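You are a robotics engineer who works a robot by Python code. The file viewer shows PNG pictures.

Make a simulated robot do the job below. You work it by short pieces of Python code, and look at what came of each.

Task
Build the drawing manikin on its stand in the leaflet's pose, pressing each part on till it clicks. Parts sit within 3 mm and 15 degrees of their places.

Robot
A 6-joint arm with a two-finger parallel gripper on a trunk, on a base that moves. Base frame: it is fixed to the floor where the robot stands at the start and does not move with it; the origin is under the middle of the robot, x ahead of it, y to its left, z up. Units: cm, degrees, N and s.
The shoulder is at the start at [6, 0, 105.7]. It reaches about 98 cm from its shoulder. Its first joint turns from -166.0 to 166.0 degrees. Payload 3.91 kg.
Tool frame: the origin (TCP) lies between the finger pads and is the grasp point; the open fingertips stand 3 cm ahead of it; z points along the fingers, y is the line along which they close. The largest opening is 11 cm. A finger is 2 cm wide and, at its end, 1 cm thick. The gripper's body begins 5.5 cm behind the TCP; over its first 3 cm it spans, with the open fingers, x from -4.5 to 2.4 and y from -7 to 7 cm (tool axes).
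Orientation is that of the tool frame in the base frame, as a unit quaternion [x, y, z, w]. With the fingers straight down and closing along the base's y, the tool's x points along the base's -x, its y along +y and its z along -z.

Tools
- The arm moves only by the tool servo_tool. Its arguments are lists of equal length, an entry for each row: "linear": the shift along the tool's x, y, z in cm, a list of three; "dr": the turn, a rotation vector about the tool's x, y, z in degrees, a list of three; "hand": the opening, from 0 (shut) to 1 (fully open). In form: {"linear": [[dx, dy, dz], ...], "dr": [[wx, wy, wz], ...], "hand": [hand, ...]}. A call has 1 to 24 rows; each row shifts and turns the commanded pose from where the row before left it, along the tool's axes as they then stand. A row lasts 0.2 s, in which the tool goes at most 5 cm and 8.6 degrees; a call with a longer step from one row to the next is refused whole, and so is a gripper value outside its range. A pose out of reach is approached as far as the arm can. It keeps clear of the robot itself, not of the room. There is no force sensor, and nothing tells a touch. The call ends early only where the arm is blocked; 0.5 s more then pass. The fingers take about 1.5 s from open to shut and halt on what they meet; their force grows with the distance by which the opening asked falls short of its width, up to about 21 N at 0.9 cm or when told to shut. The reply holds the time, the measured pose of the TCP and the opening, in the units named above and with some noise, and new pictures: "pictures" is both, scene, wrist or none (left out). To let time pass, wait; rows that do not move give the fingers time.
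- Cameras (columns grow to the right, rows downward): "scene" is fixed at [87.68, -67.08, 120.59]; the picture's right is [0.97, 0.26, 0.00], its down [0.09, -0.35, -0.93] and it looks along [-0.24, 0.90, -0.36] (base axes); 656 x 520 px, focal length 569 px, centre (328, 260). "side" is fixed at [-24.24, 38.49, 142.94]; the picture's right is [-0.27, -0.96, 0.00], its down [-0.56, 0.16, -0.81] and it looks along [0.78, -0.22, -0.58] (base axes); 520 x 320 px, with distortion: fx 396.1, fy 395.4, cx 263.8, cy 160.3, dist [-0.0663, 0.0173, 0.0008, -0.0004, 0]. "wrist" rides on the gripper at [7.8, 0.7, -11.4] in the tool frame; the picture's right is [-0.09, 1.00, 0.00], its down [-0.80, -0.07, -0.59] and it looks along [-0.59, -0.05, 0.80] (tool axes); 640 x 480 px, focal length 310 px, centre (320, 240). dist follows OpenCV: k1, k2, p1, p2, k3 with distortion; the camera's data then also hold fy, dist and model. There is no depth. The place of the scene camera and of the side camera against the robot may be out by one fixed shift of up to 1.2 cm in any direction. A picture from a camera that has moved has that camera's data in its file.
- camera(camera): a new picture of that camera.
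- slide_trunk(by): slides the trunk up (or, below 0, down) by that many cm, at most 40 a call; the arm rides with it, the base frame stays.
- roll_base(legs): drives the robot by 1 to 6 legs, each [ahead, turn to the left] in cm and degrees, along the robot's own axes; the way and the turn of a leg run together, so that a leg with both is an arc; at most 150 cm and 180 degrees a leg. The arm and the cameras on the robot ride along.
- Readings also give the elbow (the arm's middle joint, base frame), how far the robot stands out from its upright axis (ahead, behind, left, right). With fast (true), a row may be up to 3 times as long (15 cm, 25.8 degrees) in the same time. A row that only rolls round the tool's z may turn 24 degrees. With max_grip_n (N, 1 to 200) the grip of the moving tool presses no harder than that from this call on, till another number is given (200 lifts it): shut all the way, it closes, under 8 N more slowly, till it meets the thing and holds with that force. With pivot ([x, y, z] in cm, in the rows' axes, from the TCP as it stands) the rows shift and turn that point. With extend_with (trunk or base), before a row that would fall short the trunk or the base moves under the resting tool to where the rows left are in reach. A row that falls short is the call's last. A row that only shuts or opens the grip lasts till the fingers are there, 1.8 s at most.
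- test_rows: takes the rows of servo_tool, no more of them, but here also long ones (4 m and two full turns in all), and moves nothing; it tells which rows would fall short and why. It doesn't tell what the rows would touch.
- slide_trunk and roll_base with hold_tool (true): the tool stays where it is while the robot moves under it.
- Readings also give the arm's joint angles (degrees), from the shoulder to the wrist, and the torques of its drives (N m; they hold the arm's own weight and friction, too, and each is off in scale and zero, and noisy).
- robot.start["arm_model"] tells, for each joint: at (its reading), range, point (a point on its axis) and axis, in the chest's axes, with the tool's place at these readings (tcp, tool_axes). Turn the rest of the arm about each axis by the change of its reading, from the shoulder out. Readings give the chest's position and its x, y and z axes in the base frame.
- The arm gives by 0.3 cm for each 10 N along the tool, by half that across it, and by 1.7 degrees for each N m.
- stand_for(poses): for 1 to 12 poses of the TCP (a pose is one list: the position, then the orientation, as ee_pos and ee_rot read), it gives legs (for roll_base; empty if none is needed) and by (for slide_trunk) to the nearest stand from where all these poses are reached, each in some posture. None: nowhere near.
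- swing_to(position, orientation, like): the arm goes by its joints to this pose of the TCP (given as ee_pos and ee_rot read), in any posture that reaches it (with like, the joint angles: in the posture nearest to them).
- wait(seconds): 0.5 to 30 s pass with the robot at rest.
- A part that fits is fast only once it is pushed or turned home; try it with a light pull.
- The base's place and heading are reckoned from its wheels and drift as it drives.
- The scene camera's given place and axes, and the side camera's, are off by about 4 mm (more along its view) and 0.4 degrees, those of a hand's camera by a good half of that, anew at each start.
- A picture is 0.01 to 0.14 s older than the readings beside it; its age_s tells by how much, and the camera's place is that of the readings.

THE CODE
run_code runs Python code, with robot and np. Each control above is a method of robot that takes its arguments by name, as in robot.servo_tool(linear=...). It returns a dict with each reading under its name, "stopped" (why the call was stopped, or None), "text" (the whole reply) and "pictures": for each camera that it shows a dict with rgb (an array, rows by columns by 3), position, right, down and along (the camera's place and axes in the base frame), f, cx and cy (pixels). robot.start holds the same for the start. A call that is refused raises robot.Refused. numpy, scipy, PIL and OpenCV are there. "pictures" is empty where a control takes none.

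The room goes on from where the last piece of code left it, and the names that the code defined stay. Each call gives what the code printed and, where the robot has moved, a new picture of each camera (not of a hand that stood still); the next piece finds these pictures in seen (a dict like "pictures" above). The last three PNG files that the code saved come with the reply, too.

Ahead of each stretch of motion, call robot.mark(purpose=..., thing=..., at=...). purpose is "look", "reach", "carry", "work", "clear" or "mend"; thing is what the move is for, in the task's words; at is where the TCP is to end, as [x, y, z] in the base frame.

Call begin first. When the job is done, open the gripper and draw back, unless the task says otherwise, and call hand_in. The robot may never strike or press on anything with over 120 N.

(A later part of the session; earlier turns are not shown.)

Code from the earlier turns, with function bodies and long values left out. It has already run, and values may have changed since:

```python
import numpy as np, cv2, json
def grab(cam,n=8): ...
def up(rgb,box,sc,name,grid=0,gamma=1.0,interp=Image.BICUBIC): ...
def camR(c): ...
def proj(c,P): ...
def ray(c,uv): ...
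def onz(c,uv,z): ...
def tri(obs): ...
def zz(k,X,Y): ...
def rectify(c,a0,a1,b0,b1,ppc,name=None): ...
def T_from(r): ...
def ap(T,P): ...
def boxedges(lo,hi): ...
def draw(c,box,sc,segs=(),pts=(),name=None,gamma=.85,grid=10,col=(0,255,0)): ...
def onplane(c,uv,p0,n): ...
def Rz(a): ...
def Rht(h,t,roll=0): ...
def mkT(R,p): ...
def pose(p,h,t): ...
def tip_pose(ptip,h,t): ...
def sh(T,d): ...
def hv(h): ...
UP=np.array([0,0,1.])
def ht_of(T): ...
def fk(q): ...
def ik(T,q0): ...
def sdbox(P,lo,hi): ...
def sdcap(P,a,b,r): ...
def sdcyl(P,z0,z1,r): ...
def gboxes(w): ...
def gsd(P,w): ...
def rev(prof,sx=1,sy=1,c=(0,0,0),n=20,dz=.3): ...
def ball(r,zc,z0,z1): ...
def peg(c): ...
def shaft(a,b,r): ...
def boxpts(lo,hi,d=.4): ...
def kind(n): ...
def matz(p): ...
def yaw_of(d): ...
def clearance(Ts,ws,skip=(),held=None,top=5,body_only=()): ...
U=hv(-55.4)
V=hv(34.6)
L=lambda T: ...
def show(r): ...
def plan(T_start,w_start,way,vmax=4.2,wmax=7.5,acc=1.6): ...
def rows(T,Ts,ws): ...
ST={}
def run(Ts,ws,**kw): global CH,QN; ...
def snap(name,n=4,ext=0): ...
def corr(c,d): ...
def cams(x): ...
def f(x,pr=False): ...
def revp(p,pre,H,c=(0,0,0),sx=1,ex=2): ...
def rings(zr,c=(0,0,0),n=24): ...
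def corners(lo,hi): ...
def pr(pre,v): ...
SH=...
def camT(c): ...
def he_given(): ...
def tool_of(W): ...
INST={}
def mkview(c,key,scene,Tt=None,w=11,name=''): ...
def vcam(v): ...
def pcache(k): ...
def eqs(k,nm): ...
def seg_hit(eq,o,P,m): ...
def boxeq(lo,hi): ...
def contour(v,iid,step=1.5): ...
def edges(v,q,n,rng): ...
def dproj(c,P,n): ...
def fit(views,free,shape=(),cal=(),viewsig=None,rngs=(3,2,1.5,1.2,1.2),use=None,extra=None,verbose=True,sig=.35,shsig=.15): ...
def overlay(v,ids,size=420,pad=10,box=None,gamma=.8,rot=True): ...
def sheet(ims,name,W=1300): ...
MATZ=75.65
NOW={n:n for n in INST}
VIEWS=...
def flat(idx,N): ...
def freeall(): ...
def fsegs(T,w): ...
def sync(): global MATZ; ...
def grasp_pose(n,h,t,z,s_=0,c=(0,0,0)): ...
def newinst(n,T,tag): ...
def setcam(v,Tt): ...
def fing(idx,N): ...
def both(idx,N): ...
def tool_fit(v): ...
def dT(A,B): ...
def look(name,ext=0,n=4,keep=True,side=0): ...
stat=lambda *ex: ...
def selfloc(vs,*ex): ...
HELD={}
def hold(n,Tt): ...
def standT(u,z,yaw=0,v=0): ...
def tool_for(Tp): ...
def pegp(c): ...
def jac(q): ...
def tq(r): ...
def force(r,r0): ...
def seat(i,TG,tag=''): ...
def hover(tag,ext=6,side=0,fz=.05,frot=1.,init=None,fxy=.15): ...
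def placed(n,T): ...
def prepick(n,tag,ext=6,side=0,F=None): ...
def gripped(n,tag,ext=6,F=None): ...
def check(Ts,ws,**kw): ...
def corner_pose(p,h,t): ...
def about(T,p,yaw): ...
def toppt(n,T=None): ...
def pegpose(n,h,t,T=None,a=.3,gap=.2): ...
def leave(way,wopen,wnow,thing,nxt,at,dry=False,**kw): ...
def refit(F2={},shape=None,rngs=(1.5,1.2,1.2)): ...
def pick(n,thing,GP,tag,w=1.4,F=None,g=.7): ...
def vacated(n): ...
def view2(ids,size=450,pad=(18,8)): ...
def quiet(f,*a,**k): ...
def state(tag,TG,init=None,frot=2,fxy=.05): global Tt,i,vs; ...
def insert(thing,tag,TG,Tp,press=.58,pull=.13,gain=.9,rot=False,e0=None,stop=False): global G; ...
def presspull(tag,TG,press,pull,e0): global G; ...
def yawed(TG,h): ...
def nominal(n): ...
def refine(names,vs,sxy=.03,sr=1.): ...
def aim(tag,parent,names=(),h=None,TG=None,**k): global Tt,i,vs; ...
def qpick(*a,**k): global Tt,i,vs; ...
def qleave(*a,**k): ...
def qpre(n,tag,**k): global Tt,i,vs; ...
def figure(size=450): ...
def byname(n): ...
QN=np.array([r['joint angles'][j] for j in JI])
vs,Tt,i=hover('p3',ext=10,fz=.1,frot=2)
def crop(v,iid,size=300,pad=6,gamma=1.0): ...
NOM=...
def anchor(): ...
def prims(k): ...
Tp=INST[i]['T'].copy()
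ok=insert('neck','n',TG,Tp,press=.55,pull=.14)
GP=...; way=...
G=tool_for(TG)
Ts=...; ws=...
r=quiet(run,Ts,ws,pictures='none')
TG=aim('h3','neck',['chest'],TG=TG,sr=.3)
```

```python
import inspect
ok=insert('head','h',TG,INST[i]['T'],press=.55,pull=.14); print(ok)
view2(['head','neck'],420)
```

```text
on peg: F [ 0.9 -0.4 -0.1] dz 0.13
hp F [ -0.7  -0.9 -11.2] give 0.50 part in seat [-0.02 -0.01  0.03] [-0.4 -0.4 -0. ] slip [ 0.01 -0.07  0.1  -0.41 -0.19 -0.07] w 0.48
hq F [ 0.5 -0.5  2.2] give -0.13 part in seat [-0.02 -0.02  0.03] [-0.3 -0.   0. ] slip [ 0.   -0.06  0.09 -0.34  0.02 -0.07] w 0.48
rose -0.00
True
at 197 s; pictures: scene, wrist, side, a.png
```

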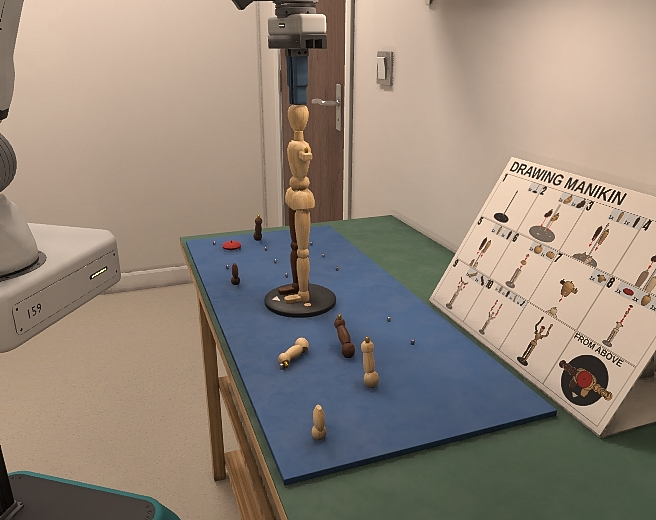

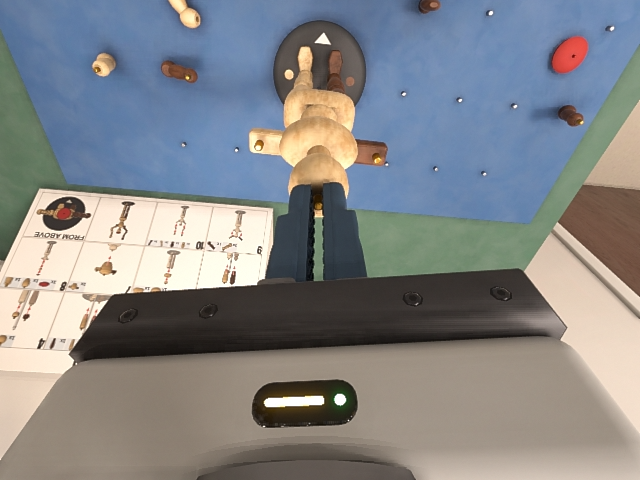

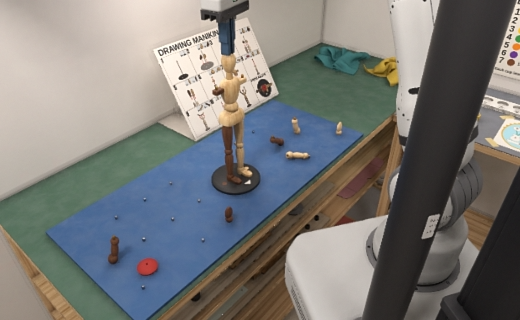

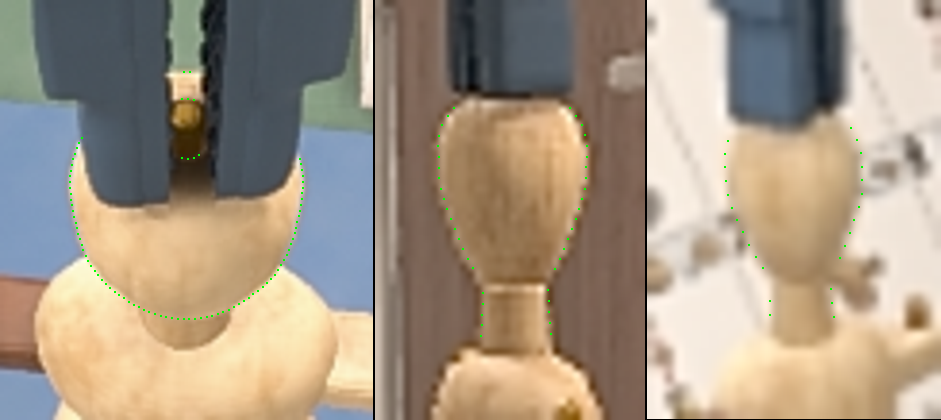

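```python
placed('head',TG); NOM['head']=(0,29.71,0,.2)
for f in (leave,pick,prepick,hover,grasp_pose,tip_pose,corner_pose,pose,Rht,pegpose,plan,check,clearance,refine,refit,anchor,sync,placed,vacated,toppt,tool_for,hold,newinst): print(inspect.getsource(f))
print(SH['beret']); print(SH['head']); print(SH['uarm']); print(SH['farm']); print(SH['hand']); print(SH['chest'])
```

```text
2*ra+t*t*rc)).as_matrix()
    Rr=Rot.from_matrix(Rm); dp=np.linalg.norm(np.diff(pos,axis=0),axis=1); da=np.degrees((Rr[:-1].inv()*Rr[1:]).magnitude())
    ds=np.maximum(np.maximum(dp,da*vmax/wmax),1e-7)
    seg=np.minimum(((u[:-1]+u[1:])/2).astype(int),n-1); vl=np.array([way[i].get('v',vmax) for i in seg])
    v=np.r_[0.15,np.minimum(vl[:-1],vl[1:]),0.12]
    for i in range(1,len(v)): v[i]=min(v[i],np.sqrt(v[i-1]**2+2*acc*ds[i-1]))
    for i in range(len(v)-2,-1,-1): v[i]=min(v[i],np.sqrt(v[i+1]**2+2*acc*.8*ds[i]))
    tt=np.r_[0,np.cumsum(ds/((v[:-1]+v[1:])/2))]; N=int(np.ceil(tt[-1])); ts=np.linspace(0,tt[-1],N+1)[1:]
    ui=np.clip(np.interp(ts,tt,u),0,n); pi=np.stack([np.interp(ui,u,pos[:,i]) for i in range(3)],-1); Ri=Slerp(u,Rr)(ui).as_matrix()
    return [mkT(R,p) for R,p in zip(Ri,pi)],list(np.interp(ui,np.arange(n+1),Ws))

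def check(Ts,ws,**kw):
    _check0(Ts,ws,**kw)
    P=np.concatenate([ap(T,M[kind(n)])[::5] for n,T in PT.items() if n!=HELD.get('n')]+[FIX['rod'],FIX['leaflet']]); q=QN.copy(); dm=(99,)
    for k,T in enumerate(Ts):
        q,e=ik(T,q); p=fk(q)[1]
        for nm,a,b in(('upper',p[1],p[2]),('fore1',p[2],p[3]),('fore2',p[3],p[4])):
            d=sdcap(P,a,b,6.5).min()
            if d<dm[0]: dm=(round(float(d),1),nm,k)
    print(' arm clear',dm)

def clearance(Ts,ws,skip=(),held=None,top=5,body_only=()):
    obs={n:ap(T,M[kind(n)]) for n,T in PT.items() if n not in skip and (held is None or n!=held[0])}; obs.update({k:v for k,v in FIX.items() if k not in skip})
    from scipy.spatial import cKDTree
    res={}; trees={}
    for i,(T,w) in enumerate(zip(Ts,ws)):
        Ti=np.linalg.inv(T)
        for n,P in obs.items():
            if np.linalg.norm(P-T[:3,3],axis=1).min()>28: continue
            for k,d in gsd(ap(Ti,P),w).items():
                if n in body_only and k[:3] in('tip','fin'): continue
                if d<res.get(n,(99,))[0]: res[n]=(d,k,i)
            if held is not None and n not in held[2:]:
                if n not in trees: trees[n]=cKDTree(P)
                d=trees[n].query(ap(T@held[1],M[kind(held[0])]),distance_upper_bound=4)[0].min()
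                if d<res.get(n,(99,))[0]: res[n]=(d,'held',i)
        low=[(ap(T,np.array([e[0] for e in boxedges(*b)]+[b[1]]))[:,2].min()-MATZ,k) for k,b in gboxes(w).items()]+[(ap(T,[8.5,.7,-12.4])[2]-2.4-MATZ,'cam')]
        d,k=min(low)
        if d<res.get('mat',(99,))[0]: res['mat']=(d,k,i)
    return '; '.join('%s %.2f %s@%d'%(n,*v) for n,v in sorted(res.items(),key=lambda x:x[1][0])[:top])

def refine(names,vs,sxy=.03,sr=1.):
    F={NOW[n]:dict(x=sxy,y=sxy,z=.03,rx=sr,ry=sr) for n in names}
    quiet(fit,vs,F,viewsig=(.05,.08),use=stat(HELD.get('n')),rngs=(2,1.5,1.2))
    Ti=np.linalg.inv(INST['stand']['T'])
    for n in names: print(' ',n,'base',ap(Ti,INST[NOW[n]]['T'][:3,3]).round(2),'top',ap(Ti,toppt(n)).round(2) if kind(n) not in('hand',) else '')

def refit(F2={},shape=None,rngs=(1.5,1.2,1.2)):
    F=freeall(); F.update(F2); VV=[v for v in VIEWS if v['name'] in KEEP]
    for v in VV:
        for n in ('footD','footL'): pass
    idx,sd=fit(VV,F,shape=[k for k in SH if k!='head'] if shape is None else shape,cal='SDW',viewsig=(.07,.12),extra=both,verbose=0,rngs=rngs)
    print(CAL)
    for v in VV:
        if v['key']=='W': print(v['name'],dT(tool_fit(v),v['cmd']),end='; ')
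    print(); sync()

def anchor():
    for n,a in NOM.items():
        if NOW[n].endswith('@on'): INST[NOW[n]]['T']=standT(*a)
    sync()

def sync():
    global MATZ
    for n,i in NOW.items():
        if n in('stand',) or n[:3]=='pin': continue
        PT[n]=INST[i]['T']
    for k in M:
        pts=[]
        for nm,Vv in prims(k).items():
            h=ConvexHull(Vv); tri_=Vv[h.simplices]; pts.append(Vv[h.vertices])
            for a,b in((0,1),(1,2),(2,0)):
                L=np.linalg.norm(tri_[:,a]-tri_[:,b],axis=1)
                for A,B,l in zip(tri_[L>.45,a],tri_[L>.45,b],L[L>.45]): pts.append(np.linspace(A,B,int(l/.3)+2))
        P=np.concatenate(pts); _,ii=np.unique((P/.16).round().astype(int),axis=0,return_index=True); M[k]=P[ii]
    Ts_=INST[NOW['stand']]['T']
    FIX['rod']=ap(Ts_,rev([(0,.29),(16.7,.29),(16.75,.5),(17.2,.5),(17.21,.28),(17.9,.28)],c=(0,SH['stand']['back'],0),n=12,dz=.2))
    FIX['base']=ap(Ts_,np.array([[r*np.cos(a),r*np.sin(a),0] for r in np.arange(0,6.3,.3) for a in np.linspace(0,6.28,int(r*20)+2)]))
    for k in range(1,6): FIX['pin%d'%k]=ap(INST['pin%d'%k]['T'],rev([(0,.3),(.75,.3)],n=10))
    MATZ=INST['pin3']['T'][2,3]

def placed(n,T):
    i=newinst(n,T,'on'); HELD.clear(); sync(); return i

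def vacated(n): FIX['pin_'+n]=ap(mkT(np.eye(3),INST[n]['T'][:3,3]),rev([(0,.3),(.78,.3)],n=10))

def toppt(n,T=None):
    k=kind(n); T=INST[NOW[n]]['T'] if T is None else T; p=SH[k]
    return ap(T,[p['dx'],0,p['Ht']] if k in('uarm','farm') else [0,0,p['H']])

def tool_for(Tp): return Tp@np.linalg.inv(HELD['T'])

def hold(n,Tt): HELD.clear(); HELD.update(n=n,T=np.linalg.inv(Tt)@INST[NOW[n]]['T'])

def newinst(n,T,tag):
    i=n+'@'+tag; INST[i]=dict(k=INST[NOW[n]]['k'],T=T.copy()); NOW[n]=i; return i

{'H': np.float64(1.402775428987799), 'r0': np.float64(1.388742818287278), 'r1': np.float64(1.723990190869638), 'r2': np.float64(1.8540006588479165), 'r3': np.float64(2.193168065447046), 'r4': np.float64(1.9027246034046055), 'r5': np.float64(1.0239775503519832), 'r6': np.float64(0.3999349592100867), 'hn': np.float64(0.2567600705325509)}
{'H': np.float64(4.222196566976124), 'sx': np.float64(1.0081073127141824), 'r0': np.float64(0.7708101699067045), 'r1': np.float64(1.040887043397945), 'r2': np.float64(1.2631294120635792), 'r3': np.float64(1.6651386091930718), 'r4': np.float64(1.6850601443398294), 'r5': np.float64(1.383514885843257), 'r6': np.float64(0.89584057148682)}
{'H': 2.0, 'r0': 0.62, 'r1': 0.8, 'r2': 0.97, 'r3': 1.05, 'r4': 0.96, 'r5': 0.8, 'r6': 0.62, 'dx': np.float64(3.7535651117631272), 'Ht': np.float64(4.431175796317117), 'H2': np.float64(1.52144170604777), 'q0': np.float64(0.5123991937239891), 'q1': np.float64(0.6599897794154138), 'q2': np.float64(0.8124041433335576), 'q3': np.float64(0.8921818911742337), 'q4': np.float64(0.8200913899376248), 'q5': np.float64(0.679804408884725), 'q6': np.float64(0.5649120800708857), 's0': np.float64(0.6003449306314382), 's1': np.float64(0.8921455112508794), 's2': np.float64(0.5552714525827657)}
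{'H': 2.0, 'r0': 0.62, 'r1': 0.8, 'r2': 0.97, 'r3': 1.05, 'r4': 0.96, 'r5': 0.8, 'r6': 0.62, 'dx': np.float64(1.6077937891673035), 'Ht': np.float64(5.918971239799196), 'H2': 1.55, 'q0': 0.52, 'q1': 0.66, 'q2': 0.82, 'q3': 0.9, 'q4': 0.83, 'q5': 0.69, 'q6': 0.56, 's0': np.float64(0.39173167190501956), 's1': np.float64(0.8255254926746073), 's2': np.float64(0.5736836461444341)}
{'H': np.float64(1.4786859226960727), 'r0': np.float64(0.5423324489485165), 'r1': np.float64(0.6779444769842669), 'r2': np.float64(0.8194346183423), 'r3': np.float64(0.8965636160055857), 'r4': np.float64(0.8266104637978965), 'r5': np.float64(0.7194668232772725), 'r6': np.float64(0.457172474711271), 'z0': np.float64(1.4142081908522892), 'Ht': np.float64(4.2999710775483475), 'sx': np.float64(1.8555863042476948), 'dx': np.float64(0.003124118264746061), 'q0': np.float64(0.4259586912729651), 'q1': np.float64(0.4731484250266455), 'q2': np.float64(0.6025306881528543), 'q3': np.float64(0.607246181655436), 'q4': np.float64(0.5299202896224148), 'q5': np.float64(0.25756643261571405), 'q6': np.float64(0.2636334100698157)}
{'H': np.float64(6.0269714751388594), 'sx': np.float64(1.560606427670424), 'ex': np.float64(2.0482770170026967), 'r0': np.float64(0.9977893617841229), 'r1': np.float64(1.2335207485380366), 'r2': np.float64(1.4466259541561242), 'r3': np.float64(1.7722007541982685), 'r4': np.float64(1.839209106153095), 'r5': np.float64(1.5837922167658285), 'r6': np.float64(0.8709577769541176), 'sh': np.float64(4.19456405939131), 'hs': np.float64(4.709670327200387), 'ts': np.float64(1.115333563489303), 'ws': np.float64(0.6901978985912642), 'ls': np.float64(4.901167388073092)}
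at 197 s; pictures: none, as the robot has not moved
```

```python
sheet([overlay(v,[NOW['beret']],size=420,pad=10) for v in vs],'a.png',W=1400)
print(INST[NOW['beret']]['T'][:3,3], MATZ, ST['T'][:3,3], ht_of(ST['T']))
for n in NOW: print(n,NOW[n],INST[NOW[n]]['T'][:3,3].round(2),end=' | ')
```

```text
[34.666 47.867 75.766] 75.76078706780962 [ 59.022  23.527 114.326] [45.297  0.586 -0.122]
footL footL@on [60.02 21.91 77.16] | footD footD@on [57.75 25.21 77.16] | shinL shinL@on [60.02 21.91 78.96] | shinD shinD@on [57.75 25.21 78.96] | kneeL kneeL@on [60.02 21.91 85.36] | kneeD kneeD@on [57.75 25.21 85.36] | thighL thighL@on [60.02 21.91 86.96] | thighD thighD@on [57.75 25.21 86.96] | pelvis pelvis@on [59.05 23.67 93.98] | waist waist@on [59.05 23.68 97.03] | chest chest@on [59.05 23.67 99.24] | neck neck@on [ 59.03  23.66 105.26] | head head@on [ 59.03  23.66 106.88] | beret beret [34.67 47.87 75.77] | uarmD uarmD [71.64  6.91 75.76] | farmL farmL [76.47 -0.08 75.77] | farmD farmD [38.41 54.95 75.76] | handL handL [ 72.41 -12.64  75.77] | handD handD [43.99 28.44 75.76] | uarmL uarmL [63.83  7.29 77.15] | pin1 pin1 [29.76 48.99 75.77] | pin2 pin2 [47.77 41.4  75.77] | pin3 pin3 [52.61 34.42 75.76] | pin4 pin4 [63.06  0.92 75.76] | pin5 pin5 [39.13 35.41 75.76] | stand stand [58.88 23.56 77.16] |
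at 197 s; pictures: a.png
```

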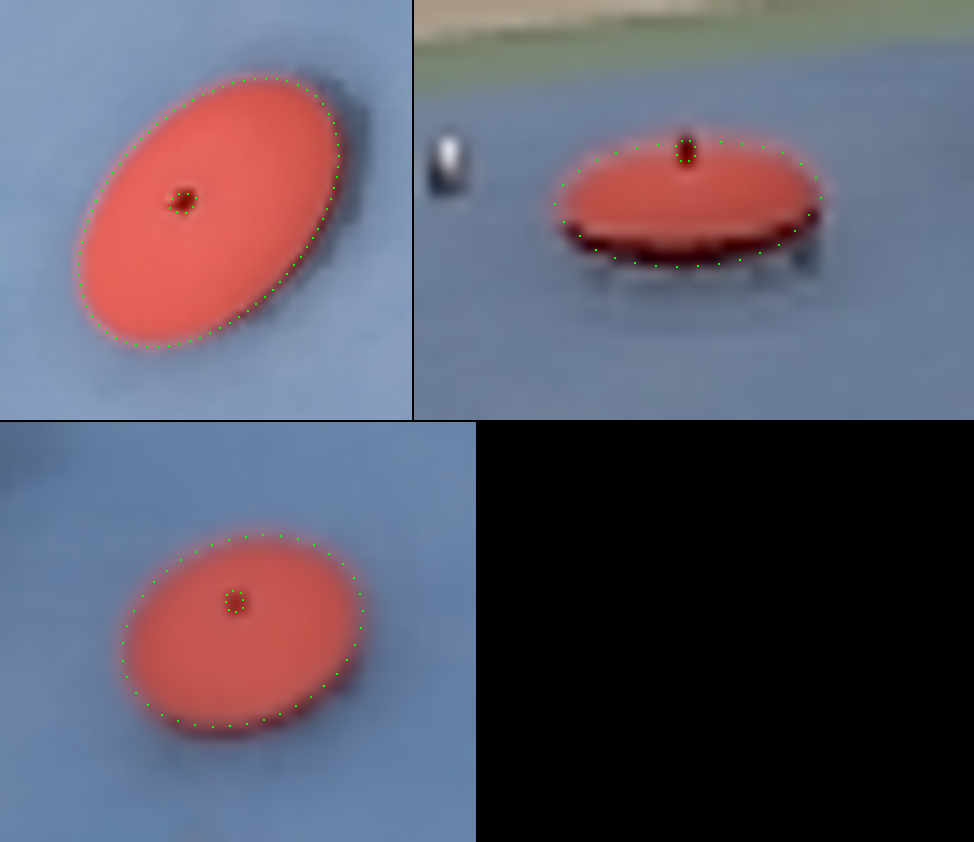

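```python
GP=grasp_pose('beret',45,0,.3); HV=sh(GP,2.2*UP)
way=[dict(T=sh(G,2.2*UP),w=2,v=1.5,r=1),dict(T=pose(G[:3,3]+2.2*UP+8*hv(135),45,0),w=4,r=5),dict(T=sh(GP,9*UP),w=5.8,r=5),dict(T=HV,w=5.8,v=2)]
leave(way,1.6,.5,'head','beret',GP,dry=True)
print(clearance([GP],[5.6],skip=('beret',)), ik(GP,QN))
```

```text
21 rows; ik err 0.00 qend [-67.  41. 107.   0.  32.  22.] max dq [5. 4. 4. 0. 4. 5.] J6 range 32.0 76.0
 clear(46): head -0.13 tip+@0; beret 1.76 tip-@45; pin1 2.25 tip+@45; mat 2.50 tip+@45; neck 3.55 tip+@1
 arm clear (14.2, 'fore2', 20)
mat 0.30 tip+@0; pin1 1.44 tip+@0; farmD 3.54 box@0; pin_head 5.17 tip-@0; pin5 8.98 fin-@0 (array([-67.489,  43.491, 107.233,   0.004,  29.28 ,  22.483]), np.float64(1.1768686254702876e-14))
at 197 s; pictures: none, as the robot has not moved
```

```python
qleave(way,1.6,.5,'head','beret',GP)
qpre('beret','b0'); view2(['beret'],420)
```

```text
21 rows; ik err 0.00 qend [-67.  41. 107.   0.  32.  22.] max dq [5. 4. 4. 0. 4. 5.] J6 range 32.0 76.0
 clear(46): head -0.13 tip+@0; beret 1.76 tip-@45; pin1 2.25 tip+@45; mat 2.50 tip+@45; neck 3.55 tip+@1
 arm clear (14.2, 'fore2', 20)
 tool fit-cmd [ 0.1   0.06  0.09  0.1  -0.16  0.15]
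beret [34.644 47.877 75.766] yaw 0.0 lean [0. 0.] sd [0. 0.] b0w:163/0.10 b0s:23/0.08 b0d:39/0.13
 moved [-0.02  0.01  0.    0.    0.    0.  ]
at 202 s; pictures: scene, wrist, side, a.png
```

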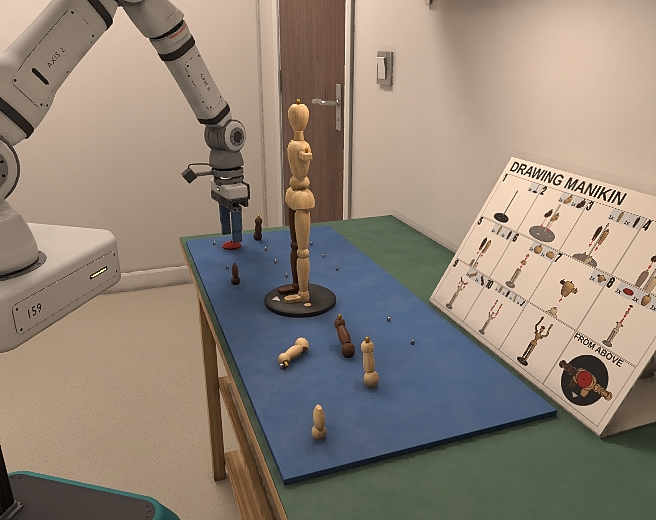

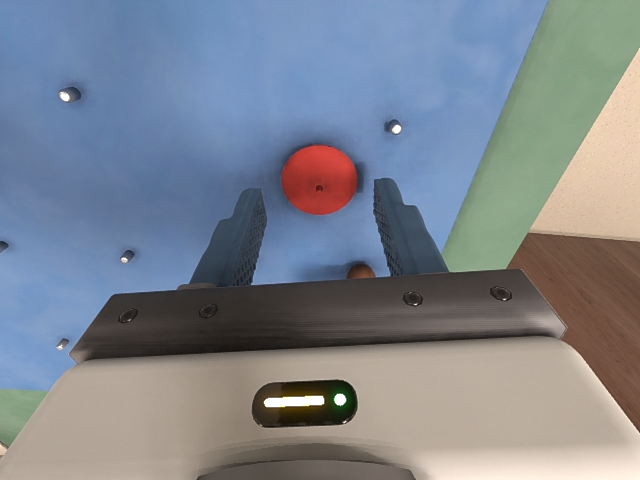

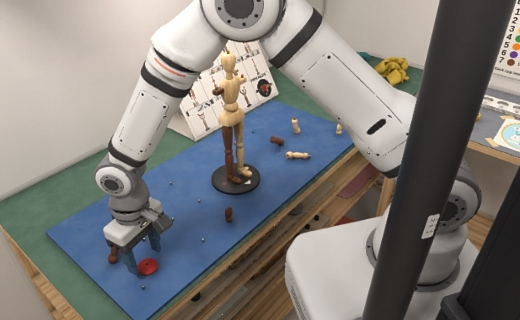

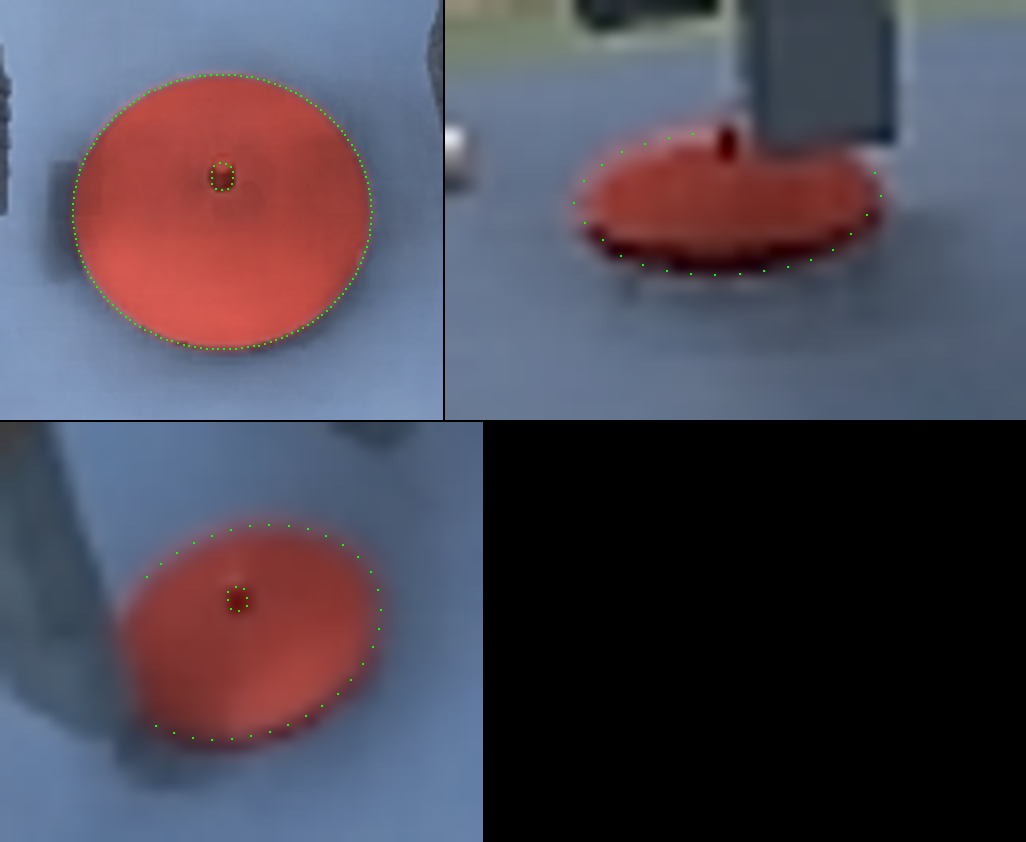

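```python
GP=grasp_pose('beret',45,0,.3)
qpick('beret','beret',GP,'b1',w=5.3); view2(['beret'],420); print(HELD)
```

```text
F [ 0.2 -0.8  0.2]
 moved by grip [-0.1   0.05 -0.   -0.57  0.55 -0.  ] in tool [-0.068  0.007  3.424] axis [-0.015 -0.001 -1.   ]
 corner over top [-0.76 -0.78 -0.98] tip [-0.06 -0.07 -0.98] w 4.24
{'n': 'beret', 'T': array([[-0.705, -0.709, -0.015, -0.068],
       [-0.709,  0.705, -0.001,  0.007],
       [ 0.011,  0.01 , -1.   ,  3.424],
       [ 0.   ,  0.   ,  0.   ,  1.   ]])}
at 204 s; pictures: scene, wrist, side, a.png
```

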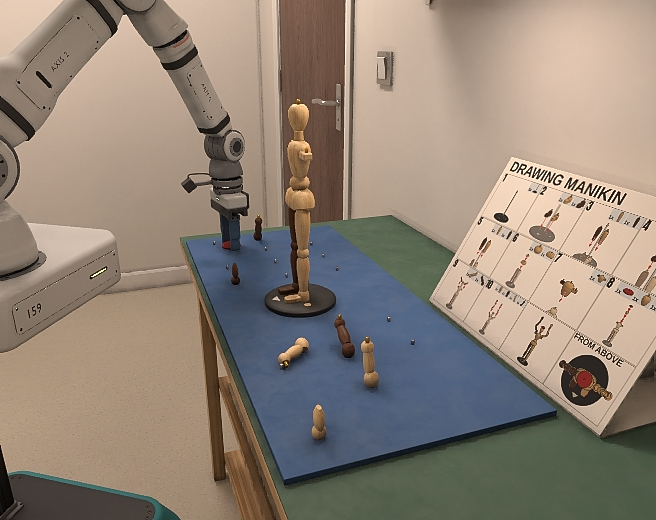

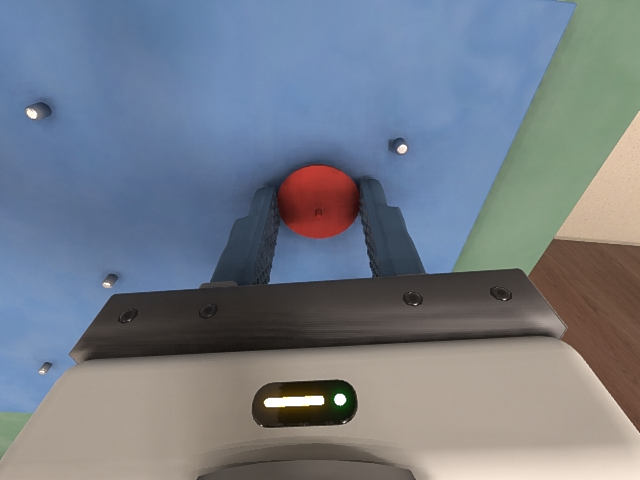

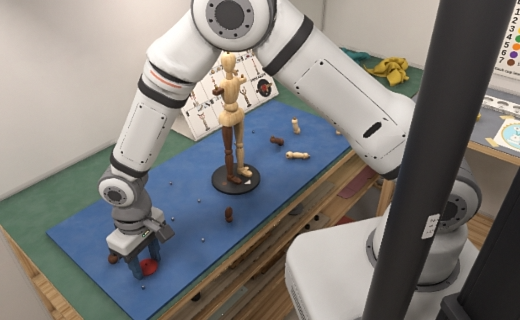

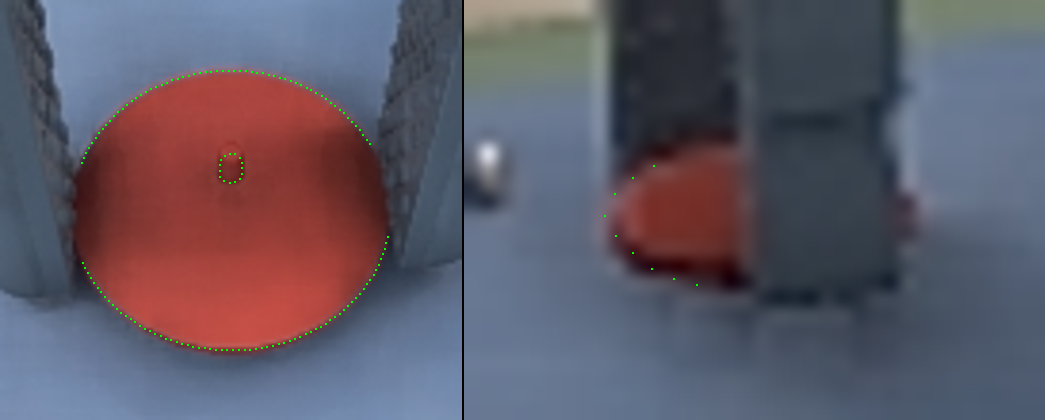

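```python
vacated('beret')
TG=mkT(INST[NOW['beret']]['T'][:3,:3]*0+np.eye(3),toppt('head')); GT=tool_for(TG); print(ht_of(GT),GT[:3,3])
A=ST['T']; HV=sh(GT,1.6*UP)
way=[dict(T=sh(A,2*UP),v=1.2,r=.7),dict(T=sh(A,14*UP+2*hv(-45)),r=6),dict(T=sh(GT,4.5*UP+9*hv(135)),r=5),dict(T=sh(GT,4*UP),r=2,v=3),dict(T=HV,v=1.2)]
Ts,ws=plan(A,0,way); check(Ts,[4.3]*len(Ts),held=('beret',HELD['T'],'pin_beret'))
```

```text
[45.155  0.858 -0.074] [ 58.948  23.571 114.529]
20 rows; ik err 0.00 qend [-28.  13.  91.   0.  76. -17.] max dq [3. 4. 4. 0. 4. 4.] J6 range 29.0 79.0
 clear(46): head 0.85 held@45; mat 1.06 tip+@0; pin1 1.64 tip+@0; pin_beret 1.85 tip-@0; farmD 4.13 box@0
 arm clear (12.9, 'fore2', 0)
at 204 s; pictures: none, as the robot has not moved
```

```python
robot.mark(purpose='carry',thing='beret',at=[float(x) for x in GT[:3,3]])
r=quiet(run,Ts,ws,pictures='none'); R0=r; print(r['stopped'])
TG=aim('b2','head',['chest','neck'],TG=TG,sr=.3); view2(['beret','head'],420)
```

```text
None
  head base [ 0.02  0.19 29.71] top [ 0.02  0.19 33.93]
  chest base [ 0.01  0.2  22.08] top [ 0.02  0.2  28.1 ]
  neck base [ 0.    0.17 28.09] top [ 0.    0.17 29.72]
b2 tool-cmd [-0.13  0.09  0.11  0.01 -0.22  0.07] slip [-0.01  0.    0.02  0.28 -1.    0.  ] w 4.24
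 part-seat [-0.15  0.09  1.74  0.29 -1.22  0.07] via grip [-0.14  0.09  1.72  0.01 -0.22  0.07]
at 208 s; pictures: scene, wrist, side, a.png
```

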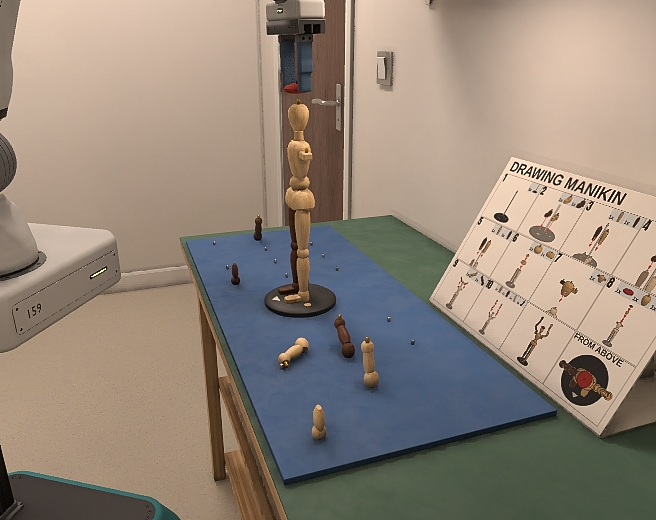

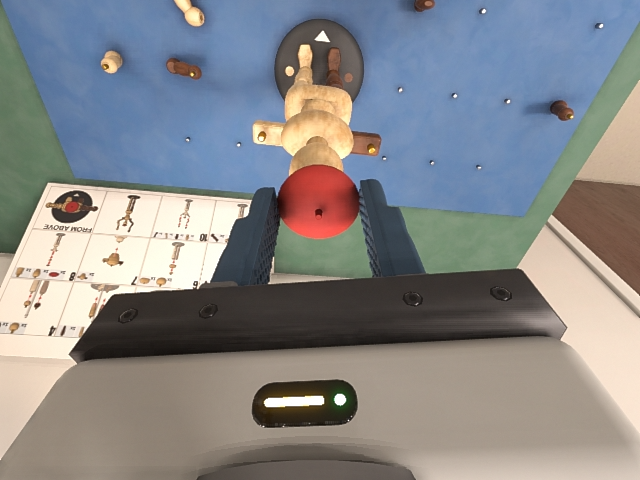

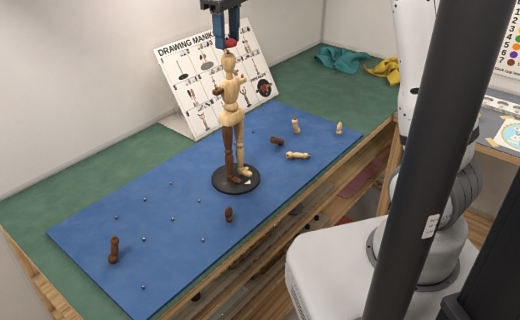

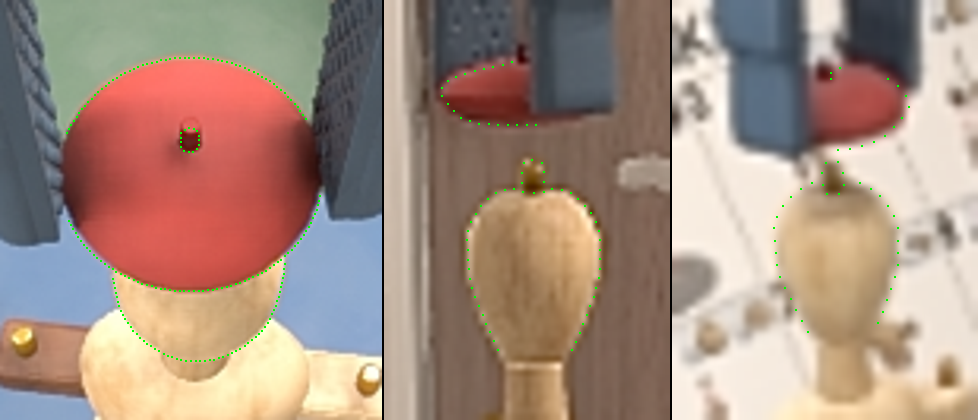

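```python
ok=insert('beret','b',TG,INST[i]['T'],press=.55,pull=.14); print(ok)
view2(['beret','head'],420)
```

```text
on peg: F [-0.7 -0.3 -0.9] dz 0.25
bp F [-1.1 -0.1 -9. ] give 0.46 part in seat [ 0.01 -0.01 -0.01] [-0.2 -0.3  0. ] slip [-0.06 -0.03  0.21 -0.35  0.08  0.09] w 4.24
bq F [-1.4 -0.3  4.8] give -0.09 part in seat [ 0.03 -0.   -0.  ] [-0.4 -0.2  0. ] slip [-0.06 -0.04  0.22 -0.47 -0.03  0.08] w 4.24
rose 0.01
True
at 212 s; pictures: scene, wrist, side, a.png
```

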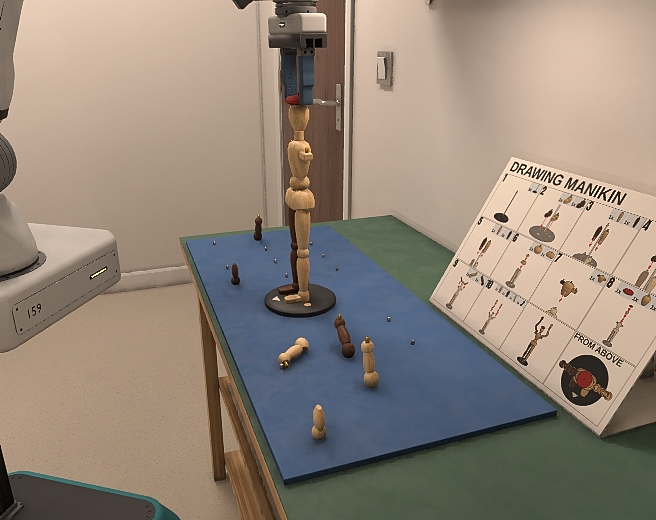

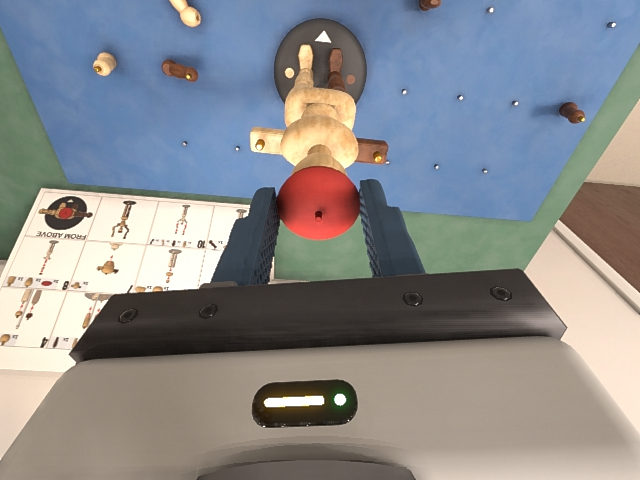

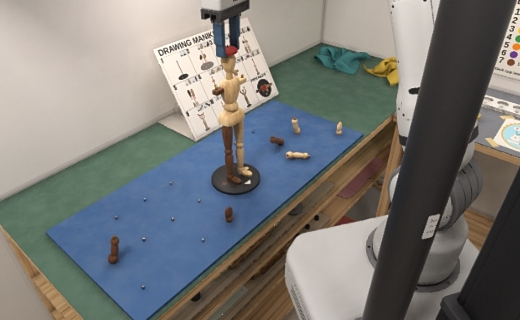

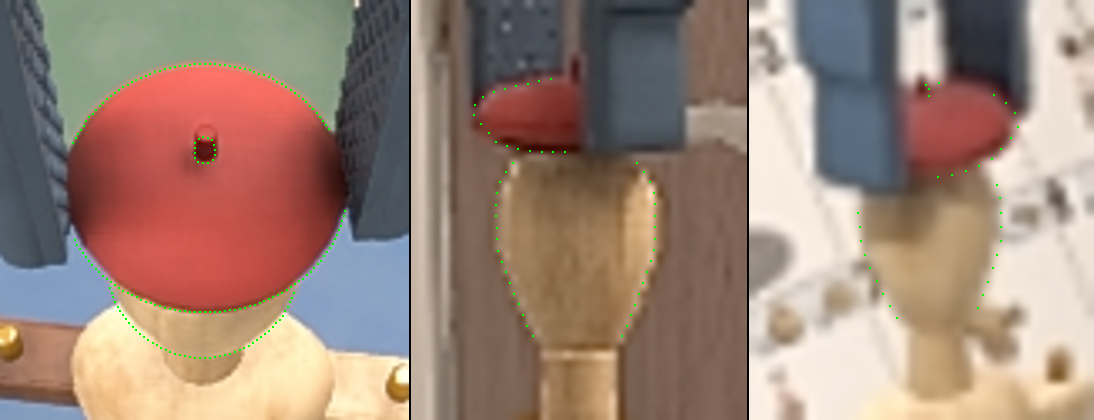

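```python
placed('beret',TG); NOM['beret']=(0,33.93,0,.2); GB=G.copy()
Rl=np.stack([hv(-143),[0,0,-1],hv(-53)],1); INST['uarmL']['T']=mkT(Rl,[63.8,7.4,76.8])
print([ (v['name'],v['key']) for v in VIEWS if 'uarmL' in v.get('now',v.get('inst',{}))][:5], VIEWS[0].keys())
```

```text
[] dict_keys(['c', 'key', 'scene', 'Tt', 'w', 'd', 'name', 'co'])
at 212 s; pictures: none, as the robot has not moved
```

```python
VV=[v for v in VIEWS if v['name'] in('bqw','bqs','bqd','b2w','b2s','b2d','hqw')]
print([v['name'] for v in VV])
fit(VV,{'uarmL':dict(x=.5,y=.5,z=.2,rx=4,ry=4,rz=10)},rngs=(5,4,3,2,1.5,1.2),verbose=2)
T=INST['uarmL']['T']; print(T.round(3), ap(T,[0,0,1]), ap(T,[3.75,0,3.67]))
sheet([overlay(v,['uarmL'],size=300,pad=12) for v in VV[-3:]]+[overlay(v,['uarmD'],size=300,pad=12) for v in VV[-3:]],'a.png',W=1400)
cS=grab('scene',10)[0]
im=rectify(cS,0,42,0,15,33,'b.png')
```

```text
['hqw', 'b2w', 'b2s', 'b2d', 'bqw', 'bqs', 'bqd']
uarmL [63.79   7.317 76.883] yaw -142.6 lean [ 34.8 -45.5] sd [0.01 0.01 0.04 0.69 2.44 0.34] hqw:39/0.17 b2w:39/0.28 b2s:58/0.22 b2d:32/0.29 bqw:39/0.18 bqs:60/0.21 bqd:32/0.30
[[-0.794 -0.028  0.607 63.79 ]
 [-0.607  0.036 -0.794  7.317]
 [ 0.    -0.999 -0.046 76.883]
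 [ 0.     0.     0.     1.   ]] [64.397  6.524 76.837] [63.038  2.127 76.715]
at 212 s; pictures: a.png, b.png
```

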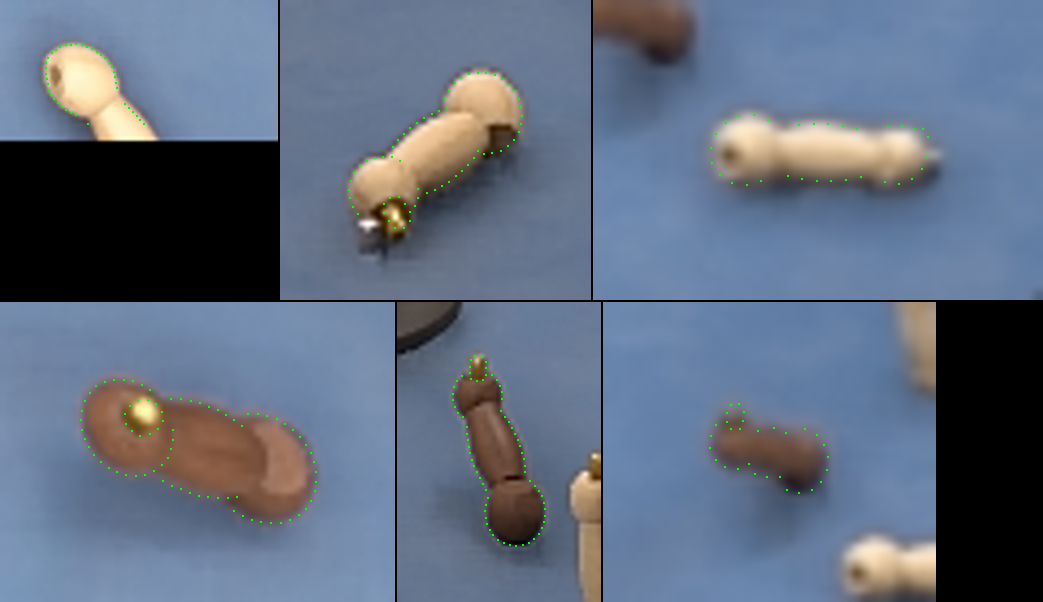

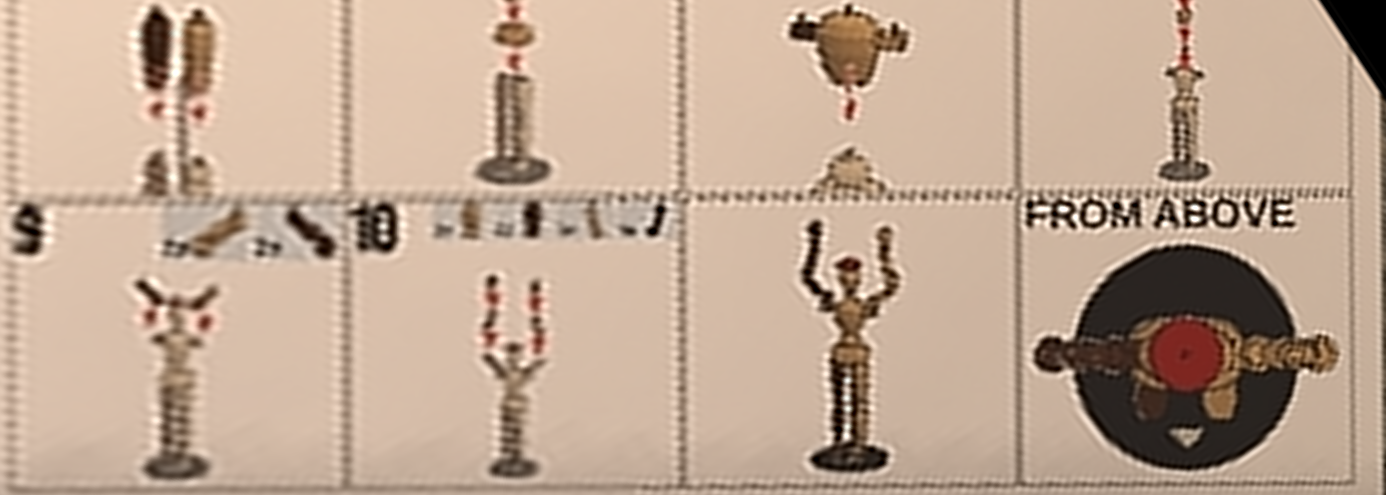

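```python
sync()
def shoulder(s): return ap(INST[NOW['chest']]['T'],[SH['chest']['sh']*s,0,SH['chest']['hs']])
print(shoulder(-1),shoulder(1))
for t in (0,6,10,15):
    GP=grasp_pose('uarmD',-55.5,t,.45); HT=np.linalg.inv(GP)@INST['uarmD']['T']
    TGd=mkT(Rz(124.6),shoulder(-1)); GT=TGd@np.linalg.inv(HT)
    print(t,'pick',clearance([GP],[3.2],skip=('uarmD',)),ik(GP,QN)[0].round())
    print('   place',clearance([GT,sh(GT,-.8*UP)],[3.2,2.],skip=('uarmD',)),ik(GT,QN)[0].round())
print(robot.start['arm_model'])
```

```text
[ 56.709  27.137 103.958] [ 61.401  20.182 103.943]
0 pick mat 0.45 tip+@0; pin_waist 2.56 tip+@0; farmL 3.30 box@0; uarmL 3.41 tip-@0; thighL 6.87 cam@0 [-7. 48. 96. -0. 36. 62.]
   place beret -0.44 box@1; chest 0.30 tip-@1; head 0.46 box@1; neck 2.49 tip-@1; waist 4.77 tip-@1 [-33.  17. 100.  -0.  64.  88.]
6 pick mat 0.35 tip+@0; pin_waist 2.57 tip+@0; uarmL 3.36 fin-@0; farmL 4.25 box@0; thighL 5.39 cam@0 [ -9.  47.  98. -10.  32.  73.]
   place beret 0.29 box@1; chest 0.30 tip-@1; head 0.98 box@1; neck 2.64 tip-@1; waist 4.86 tip-@1 [-36.  17. 100.  -7.  64.  94.]
10 pick mat 0.28 tip+@0; pin_waist 2.57 tip+@0; uarmL 3.22 fin-@0; thighL 4.50 cam@0; farmL 4.89 box@0 [-11.  47.  99. -18.  31.  82.]
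   place chest 0.30 tip-@1; beret 0.64 box@1; head 1.54 box@1; neck 2.71 tip-@1; waist 4.92 tip-@1 [-38.  17. 100. -11.  64.  98.]
15 pick mat 0.19 tip+@0; pin_waist 2.58 tip+@0; uarmL 3.05 fin-@0; thighL 3.49 cam@0; chest 3.69 wrist@0 [-13.  47. 101. -29.  30.  93.]
   place chest 0.30 tip-@1; beret 1.04 box@1; head 2.31 box@1; neck 2.79 tip-@1; waist 4.99 tip-@1 [-40.  17. 100. -17.  65. 103.]
{'at': [23.67, 7.96, 0.0, 109.27, -0.01, 62.77, -23.66], 'range': [[-164.0, 164.0], [-84.0, 118.0], [0.0, 0.0], [2.0, 147.0], [-164.0, 164.0], [-115.0, 115.0], [-172.0, 172.0]], 'point': [[5.99, 0.0, -15.98], [5.99, 0.0, 0.02], [7.51, -0.67, 11.9], [14.49, -3.73, 39.11], [25.71, -8.65, 37.05], [46.21, -17.63, 25.54], [46.21, -17.63, 18.54]], 'axis': [[0.0001, 0.0, -1.0], [0.4015, 0.9159, 0.0], [0.0, 0.0, 0.0], [0.4015, 0.9159, 0.0], [0.8144, -0.357, -0.4575], [0.4014, 0.9159, -0.0001], [0.0001, -0.0001, -1.0]], 'slides': [False, False, False, False, False, False, False], 'tcp': [46.21, -17.63, 5.04], 'tool_axes': [[-1.0, 0.0001, -0.0001], [0.0001, 1.0, -0.0001], [0.0001, -0.0001, -1.0]]}
at 212 s; pictures: none, as the robot has not moved
```

```python
G=GB.copy()
GP=grasp_pose('uarmD',-55.5,12,.5); HV=sh(GP,2.4*UP)
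way=[dict(T=sh(G,2.6*UP),w=5.6,v=1.5,r=1.2),dict(T=pose(G[:3,3]+2.6*UP+13*U-3*V,5,0),w=4,r=5),dict(T=pose(GP[:3,3]+22*UP+2.5*U,-50,6),w=3.6,r=6),dict(T=sh(GP,8*UP),w=3.6,r=3),dict(T=HV,w=3.6,v=2)]
leave(way,5.4,4.3,'beret','dark upper arm',GP,dry=True,top=7)
```

```text
25 rows; ik err 0.00 qend [-11.  44. 100. -21.  32.  84.] max dq [3. 3. 3. 4. 6. 9.] J6 range 32.0 77.0
 clear(47): beret -0.19 tip+@0; head 0.84 tip+@1; uarmD 1.12 tip-@46; mat 2.69 tip+@46; chest 3.27 cam@36; pin_waist 3.33 tip+@46; uarmL 3.57 tip-@46
 arm clear (3.8, 'fore2', 24)
at 212 s; pictures: none, as the robot has not moved
```

```python
way=[dict(T=sh(G,2.6*UP),w=5.6,v=1.5,r=1.2),dict(T=pose(G[:3,3]+2.2*UP+15*U-3*V,5,0),w=4,r=5),dict(T=pose(GP[:3,3]+22*UP+3.5*U-1.5*V,-44,4),w=3.6,r=6),dict(T=sh(grasp_pose('uarmD',-55.5,10,.5),8*UP),w=3.6,r=3),dict(T=HV,w=3.6,v=2)]
qleave(way,5.4,4.3,'beret','dark upper arm',GP,top=7)
qpre('uarmD','ud0'); view2(['uarmD'],420)
```

```text
25 rows; ik err 0.00 qend [-11.  44. 100. -21.  32.  84.] max dq [3. 3. 2. 3. 5. 9.] J6 range 32.0 77.0
 clear(46): beret -0.19 tip+@0; head 0.84 tip+@1; uarmD 1.12 tip-@45; mat 2.69 tip+@45; pin_waist 3.33 tip+@45; uarmL 3.57 tip-@45; chest 3.81 cam@36
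 arm clear (3.8, 'fore2', 24)
 tool fit-cmd [-0.01  0.14  0.13  0.07  0.12  0.06]
uarmD [71.615  6.894 75.763] yaw 124.2 lean [0. 0.] sd [0.01 0.01 0.13] ud0w:183/0.21 ud0s:48/0.20 ud0d:25/0.26
 moved [-0.02 -0.02  0.    0.    0.   -0.37]
at 217 s; pictures: scene, wrist, side, a.png
```

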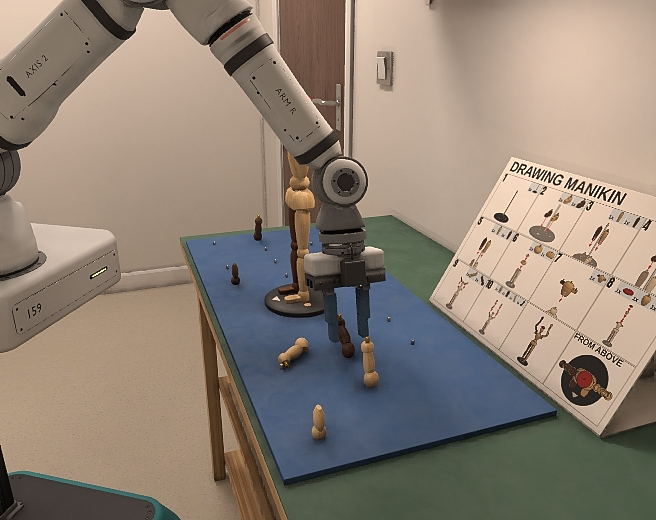

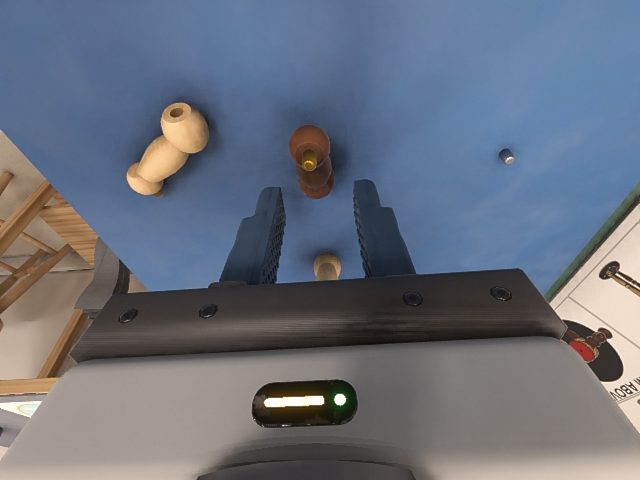

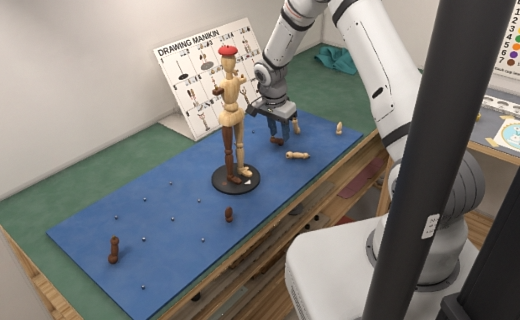

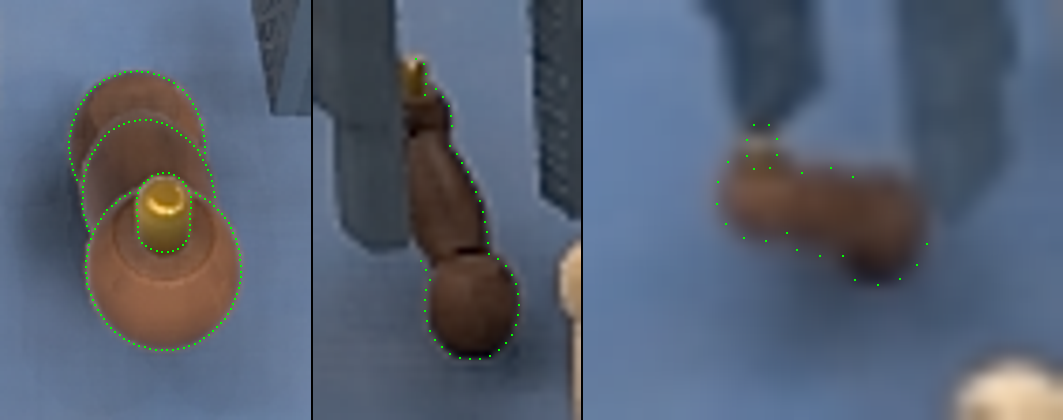

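```python
VV=[v for v in VIEWS if v['name'] in('bqw','bqs','bqd','b2w','b2s','b2d','hqw','ud0w','ud0s','ud0d')]
fit(VV,{'uarmL':dict(x=.3,y=.3,z=.1,rx=3,ry=3,rz=5),'uarmD':dict(x=.1,y=.1,z=.02,rx=1,ry=1,rz=2)},shape=['uarm'],rngs=(2,1.5,1.2,1.2),verbose=2,shsig=.07)
print({k:round(float(x),2) for k,x in SH['uarm'].items()}); sync()
T=INST['uarmL']['T']; print(T.round(3), ap(T,[0,0,1]), ap(T,[3.75,0,3.67]))
sheet([overlay(vs[0],['uarmL'],size=450,pad=12),overlay(vs[0],['uarmD'],size=450,pad=12)],'b.png',W=1400)
```

```text
uarmL [63.798  7.325 76.971] yaw -143.0 lean [ 34.  -45.6] sd [0.01 0.01 0.02 0.45 1.51 0.48] hqw:39/0.11 b2w:37/0.21 b2s:57/0.16 b2d:32/0.25 bqw:38/0.15 bqs:57/0.16 bqd:32/0.24 ud0w:158/0.14 ud0s:60/0.28 ud0d:32/0.27
uarmD [71.614  6.924 75.769] yaw 124.4 lean [-0.1  0.3] sd [0.01 0.01 0.02 0.46 0.41 0.33] hqw:72/0.21 b2w:69/0.22 b2s:67/0.17 b2d:31/0.19 bqw:73/0.22 bqs:67/0.17 bqd:29/0.19 ud0w:191/0.23 ud0s:45/0.09 ud0d:28/0.27
{'H': 2.07, 'r0': 0.61, 'r1': 0.79, 'r2': 0.96, 'r3': 1.04, 'r4': 0.95, 'r5': 0.78, 'r6': 0.58, 'dx': 3.72, 'Ht': 4.44, 'H2': 1.48, 'q0': 0.54, 'q1': 0.68, 'q2': 0.8, 'q3': 0.89, 'q4': 0.83, 'q5': 0.72, 'q6': 0.58, 's0': 0.68, 's1': 0.91, 's2': 0.56}
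[[-0.798 -0.1    0.594 63.798]
 [-0.601  0.07  -0.796  7.325]
 [ 0.039 -0.993 -0.116 76.971]
 [ 0.     0.     0.     1.   ]] [64.392  6.529 76.855] [62.985  2.149 76.69 ]
at 217 s; pictures: b.png
```

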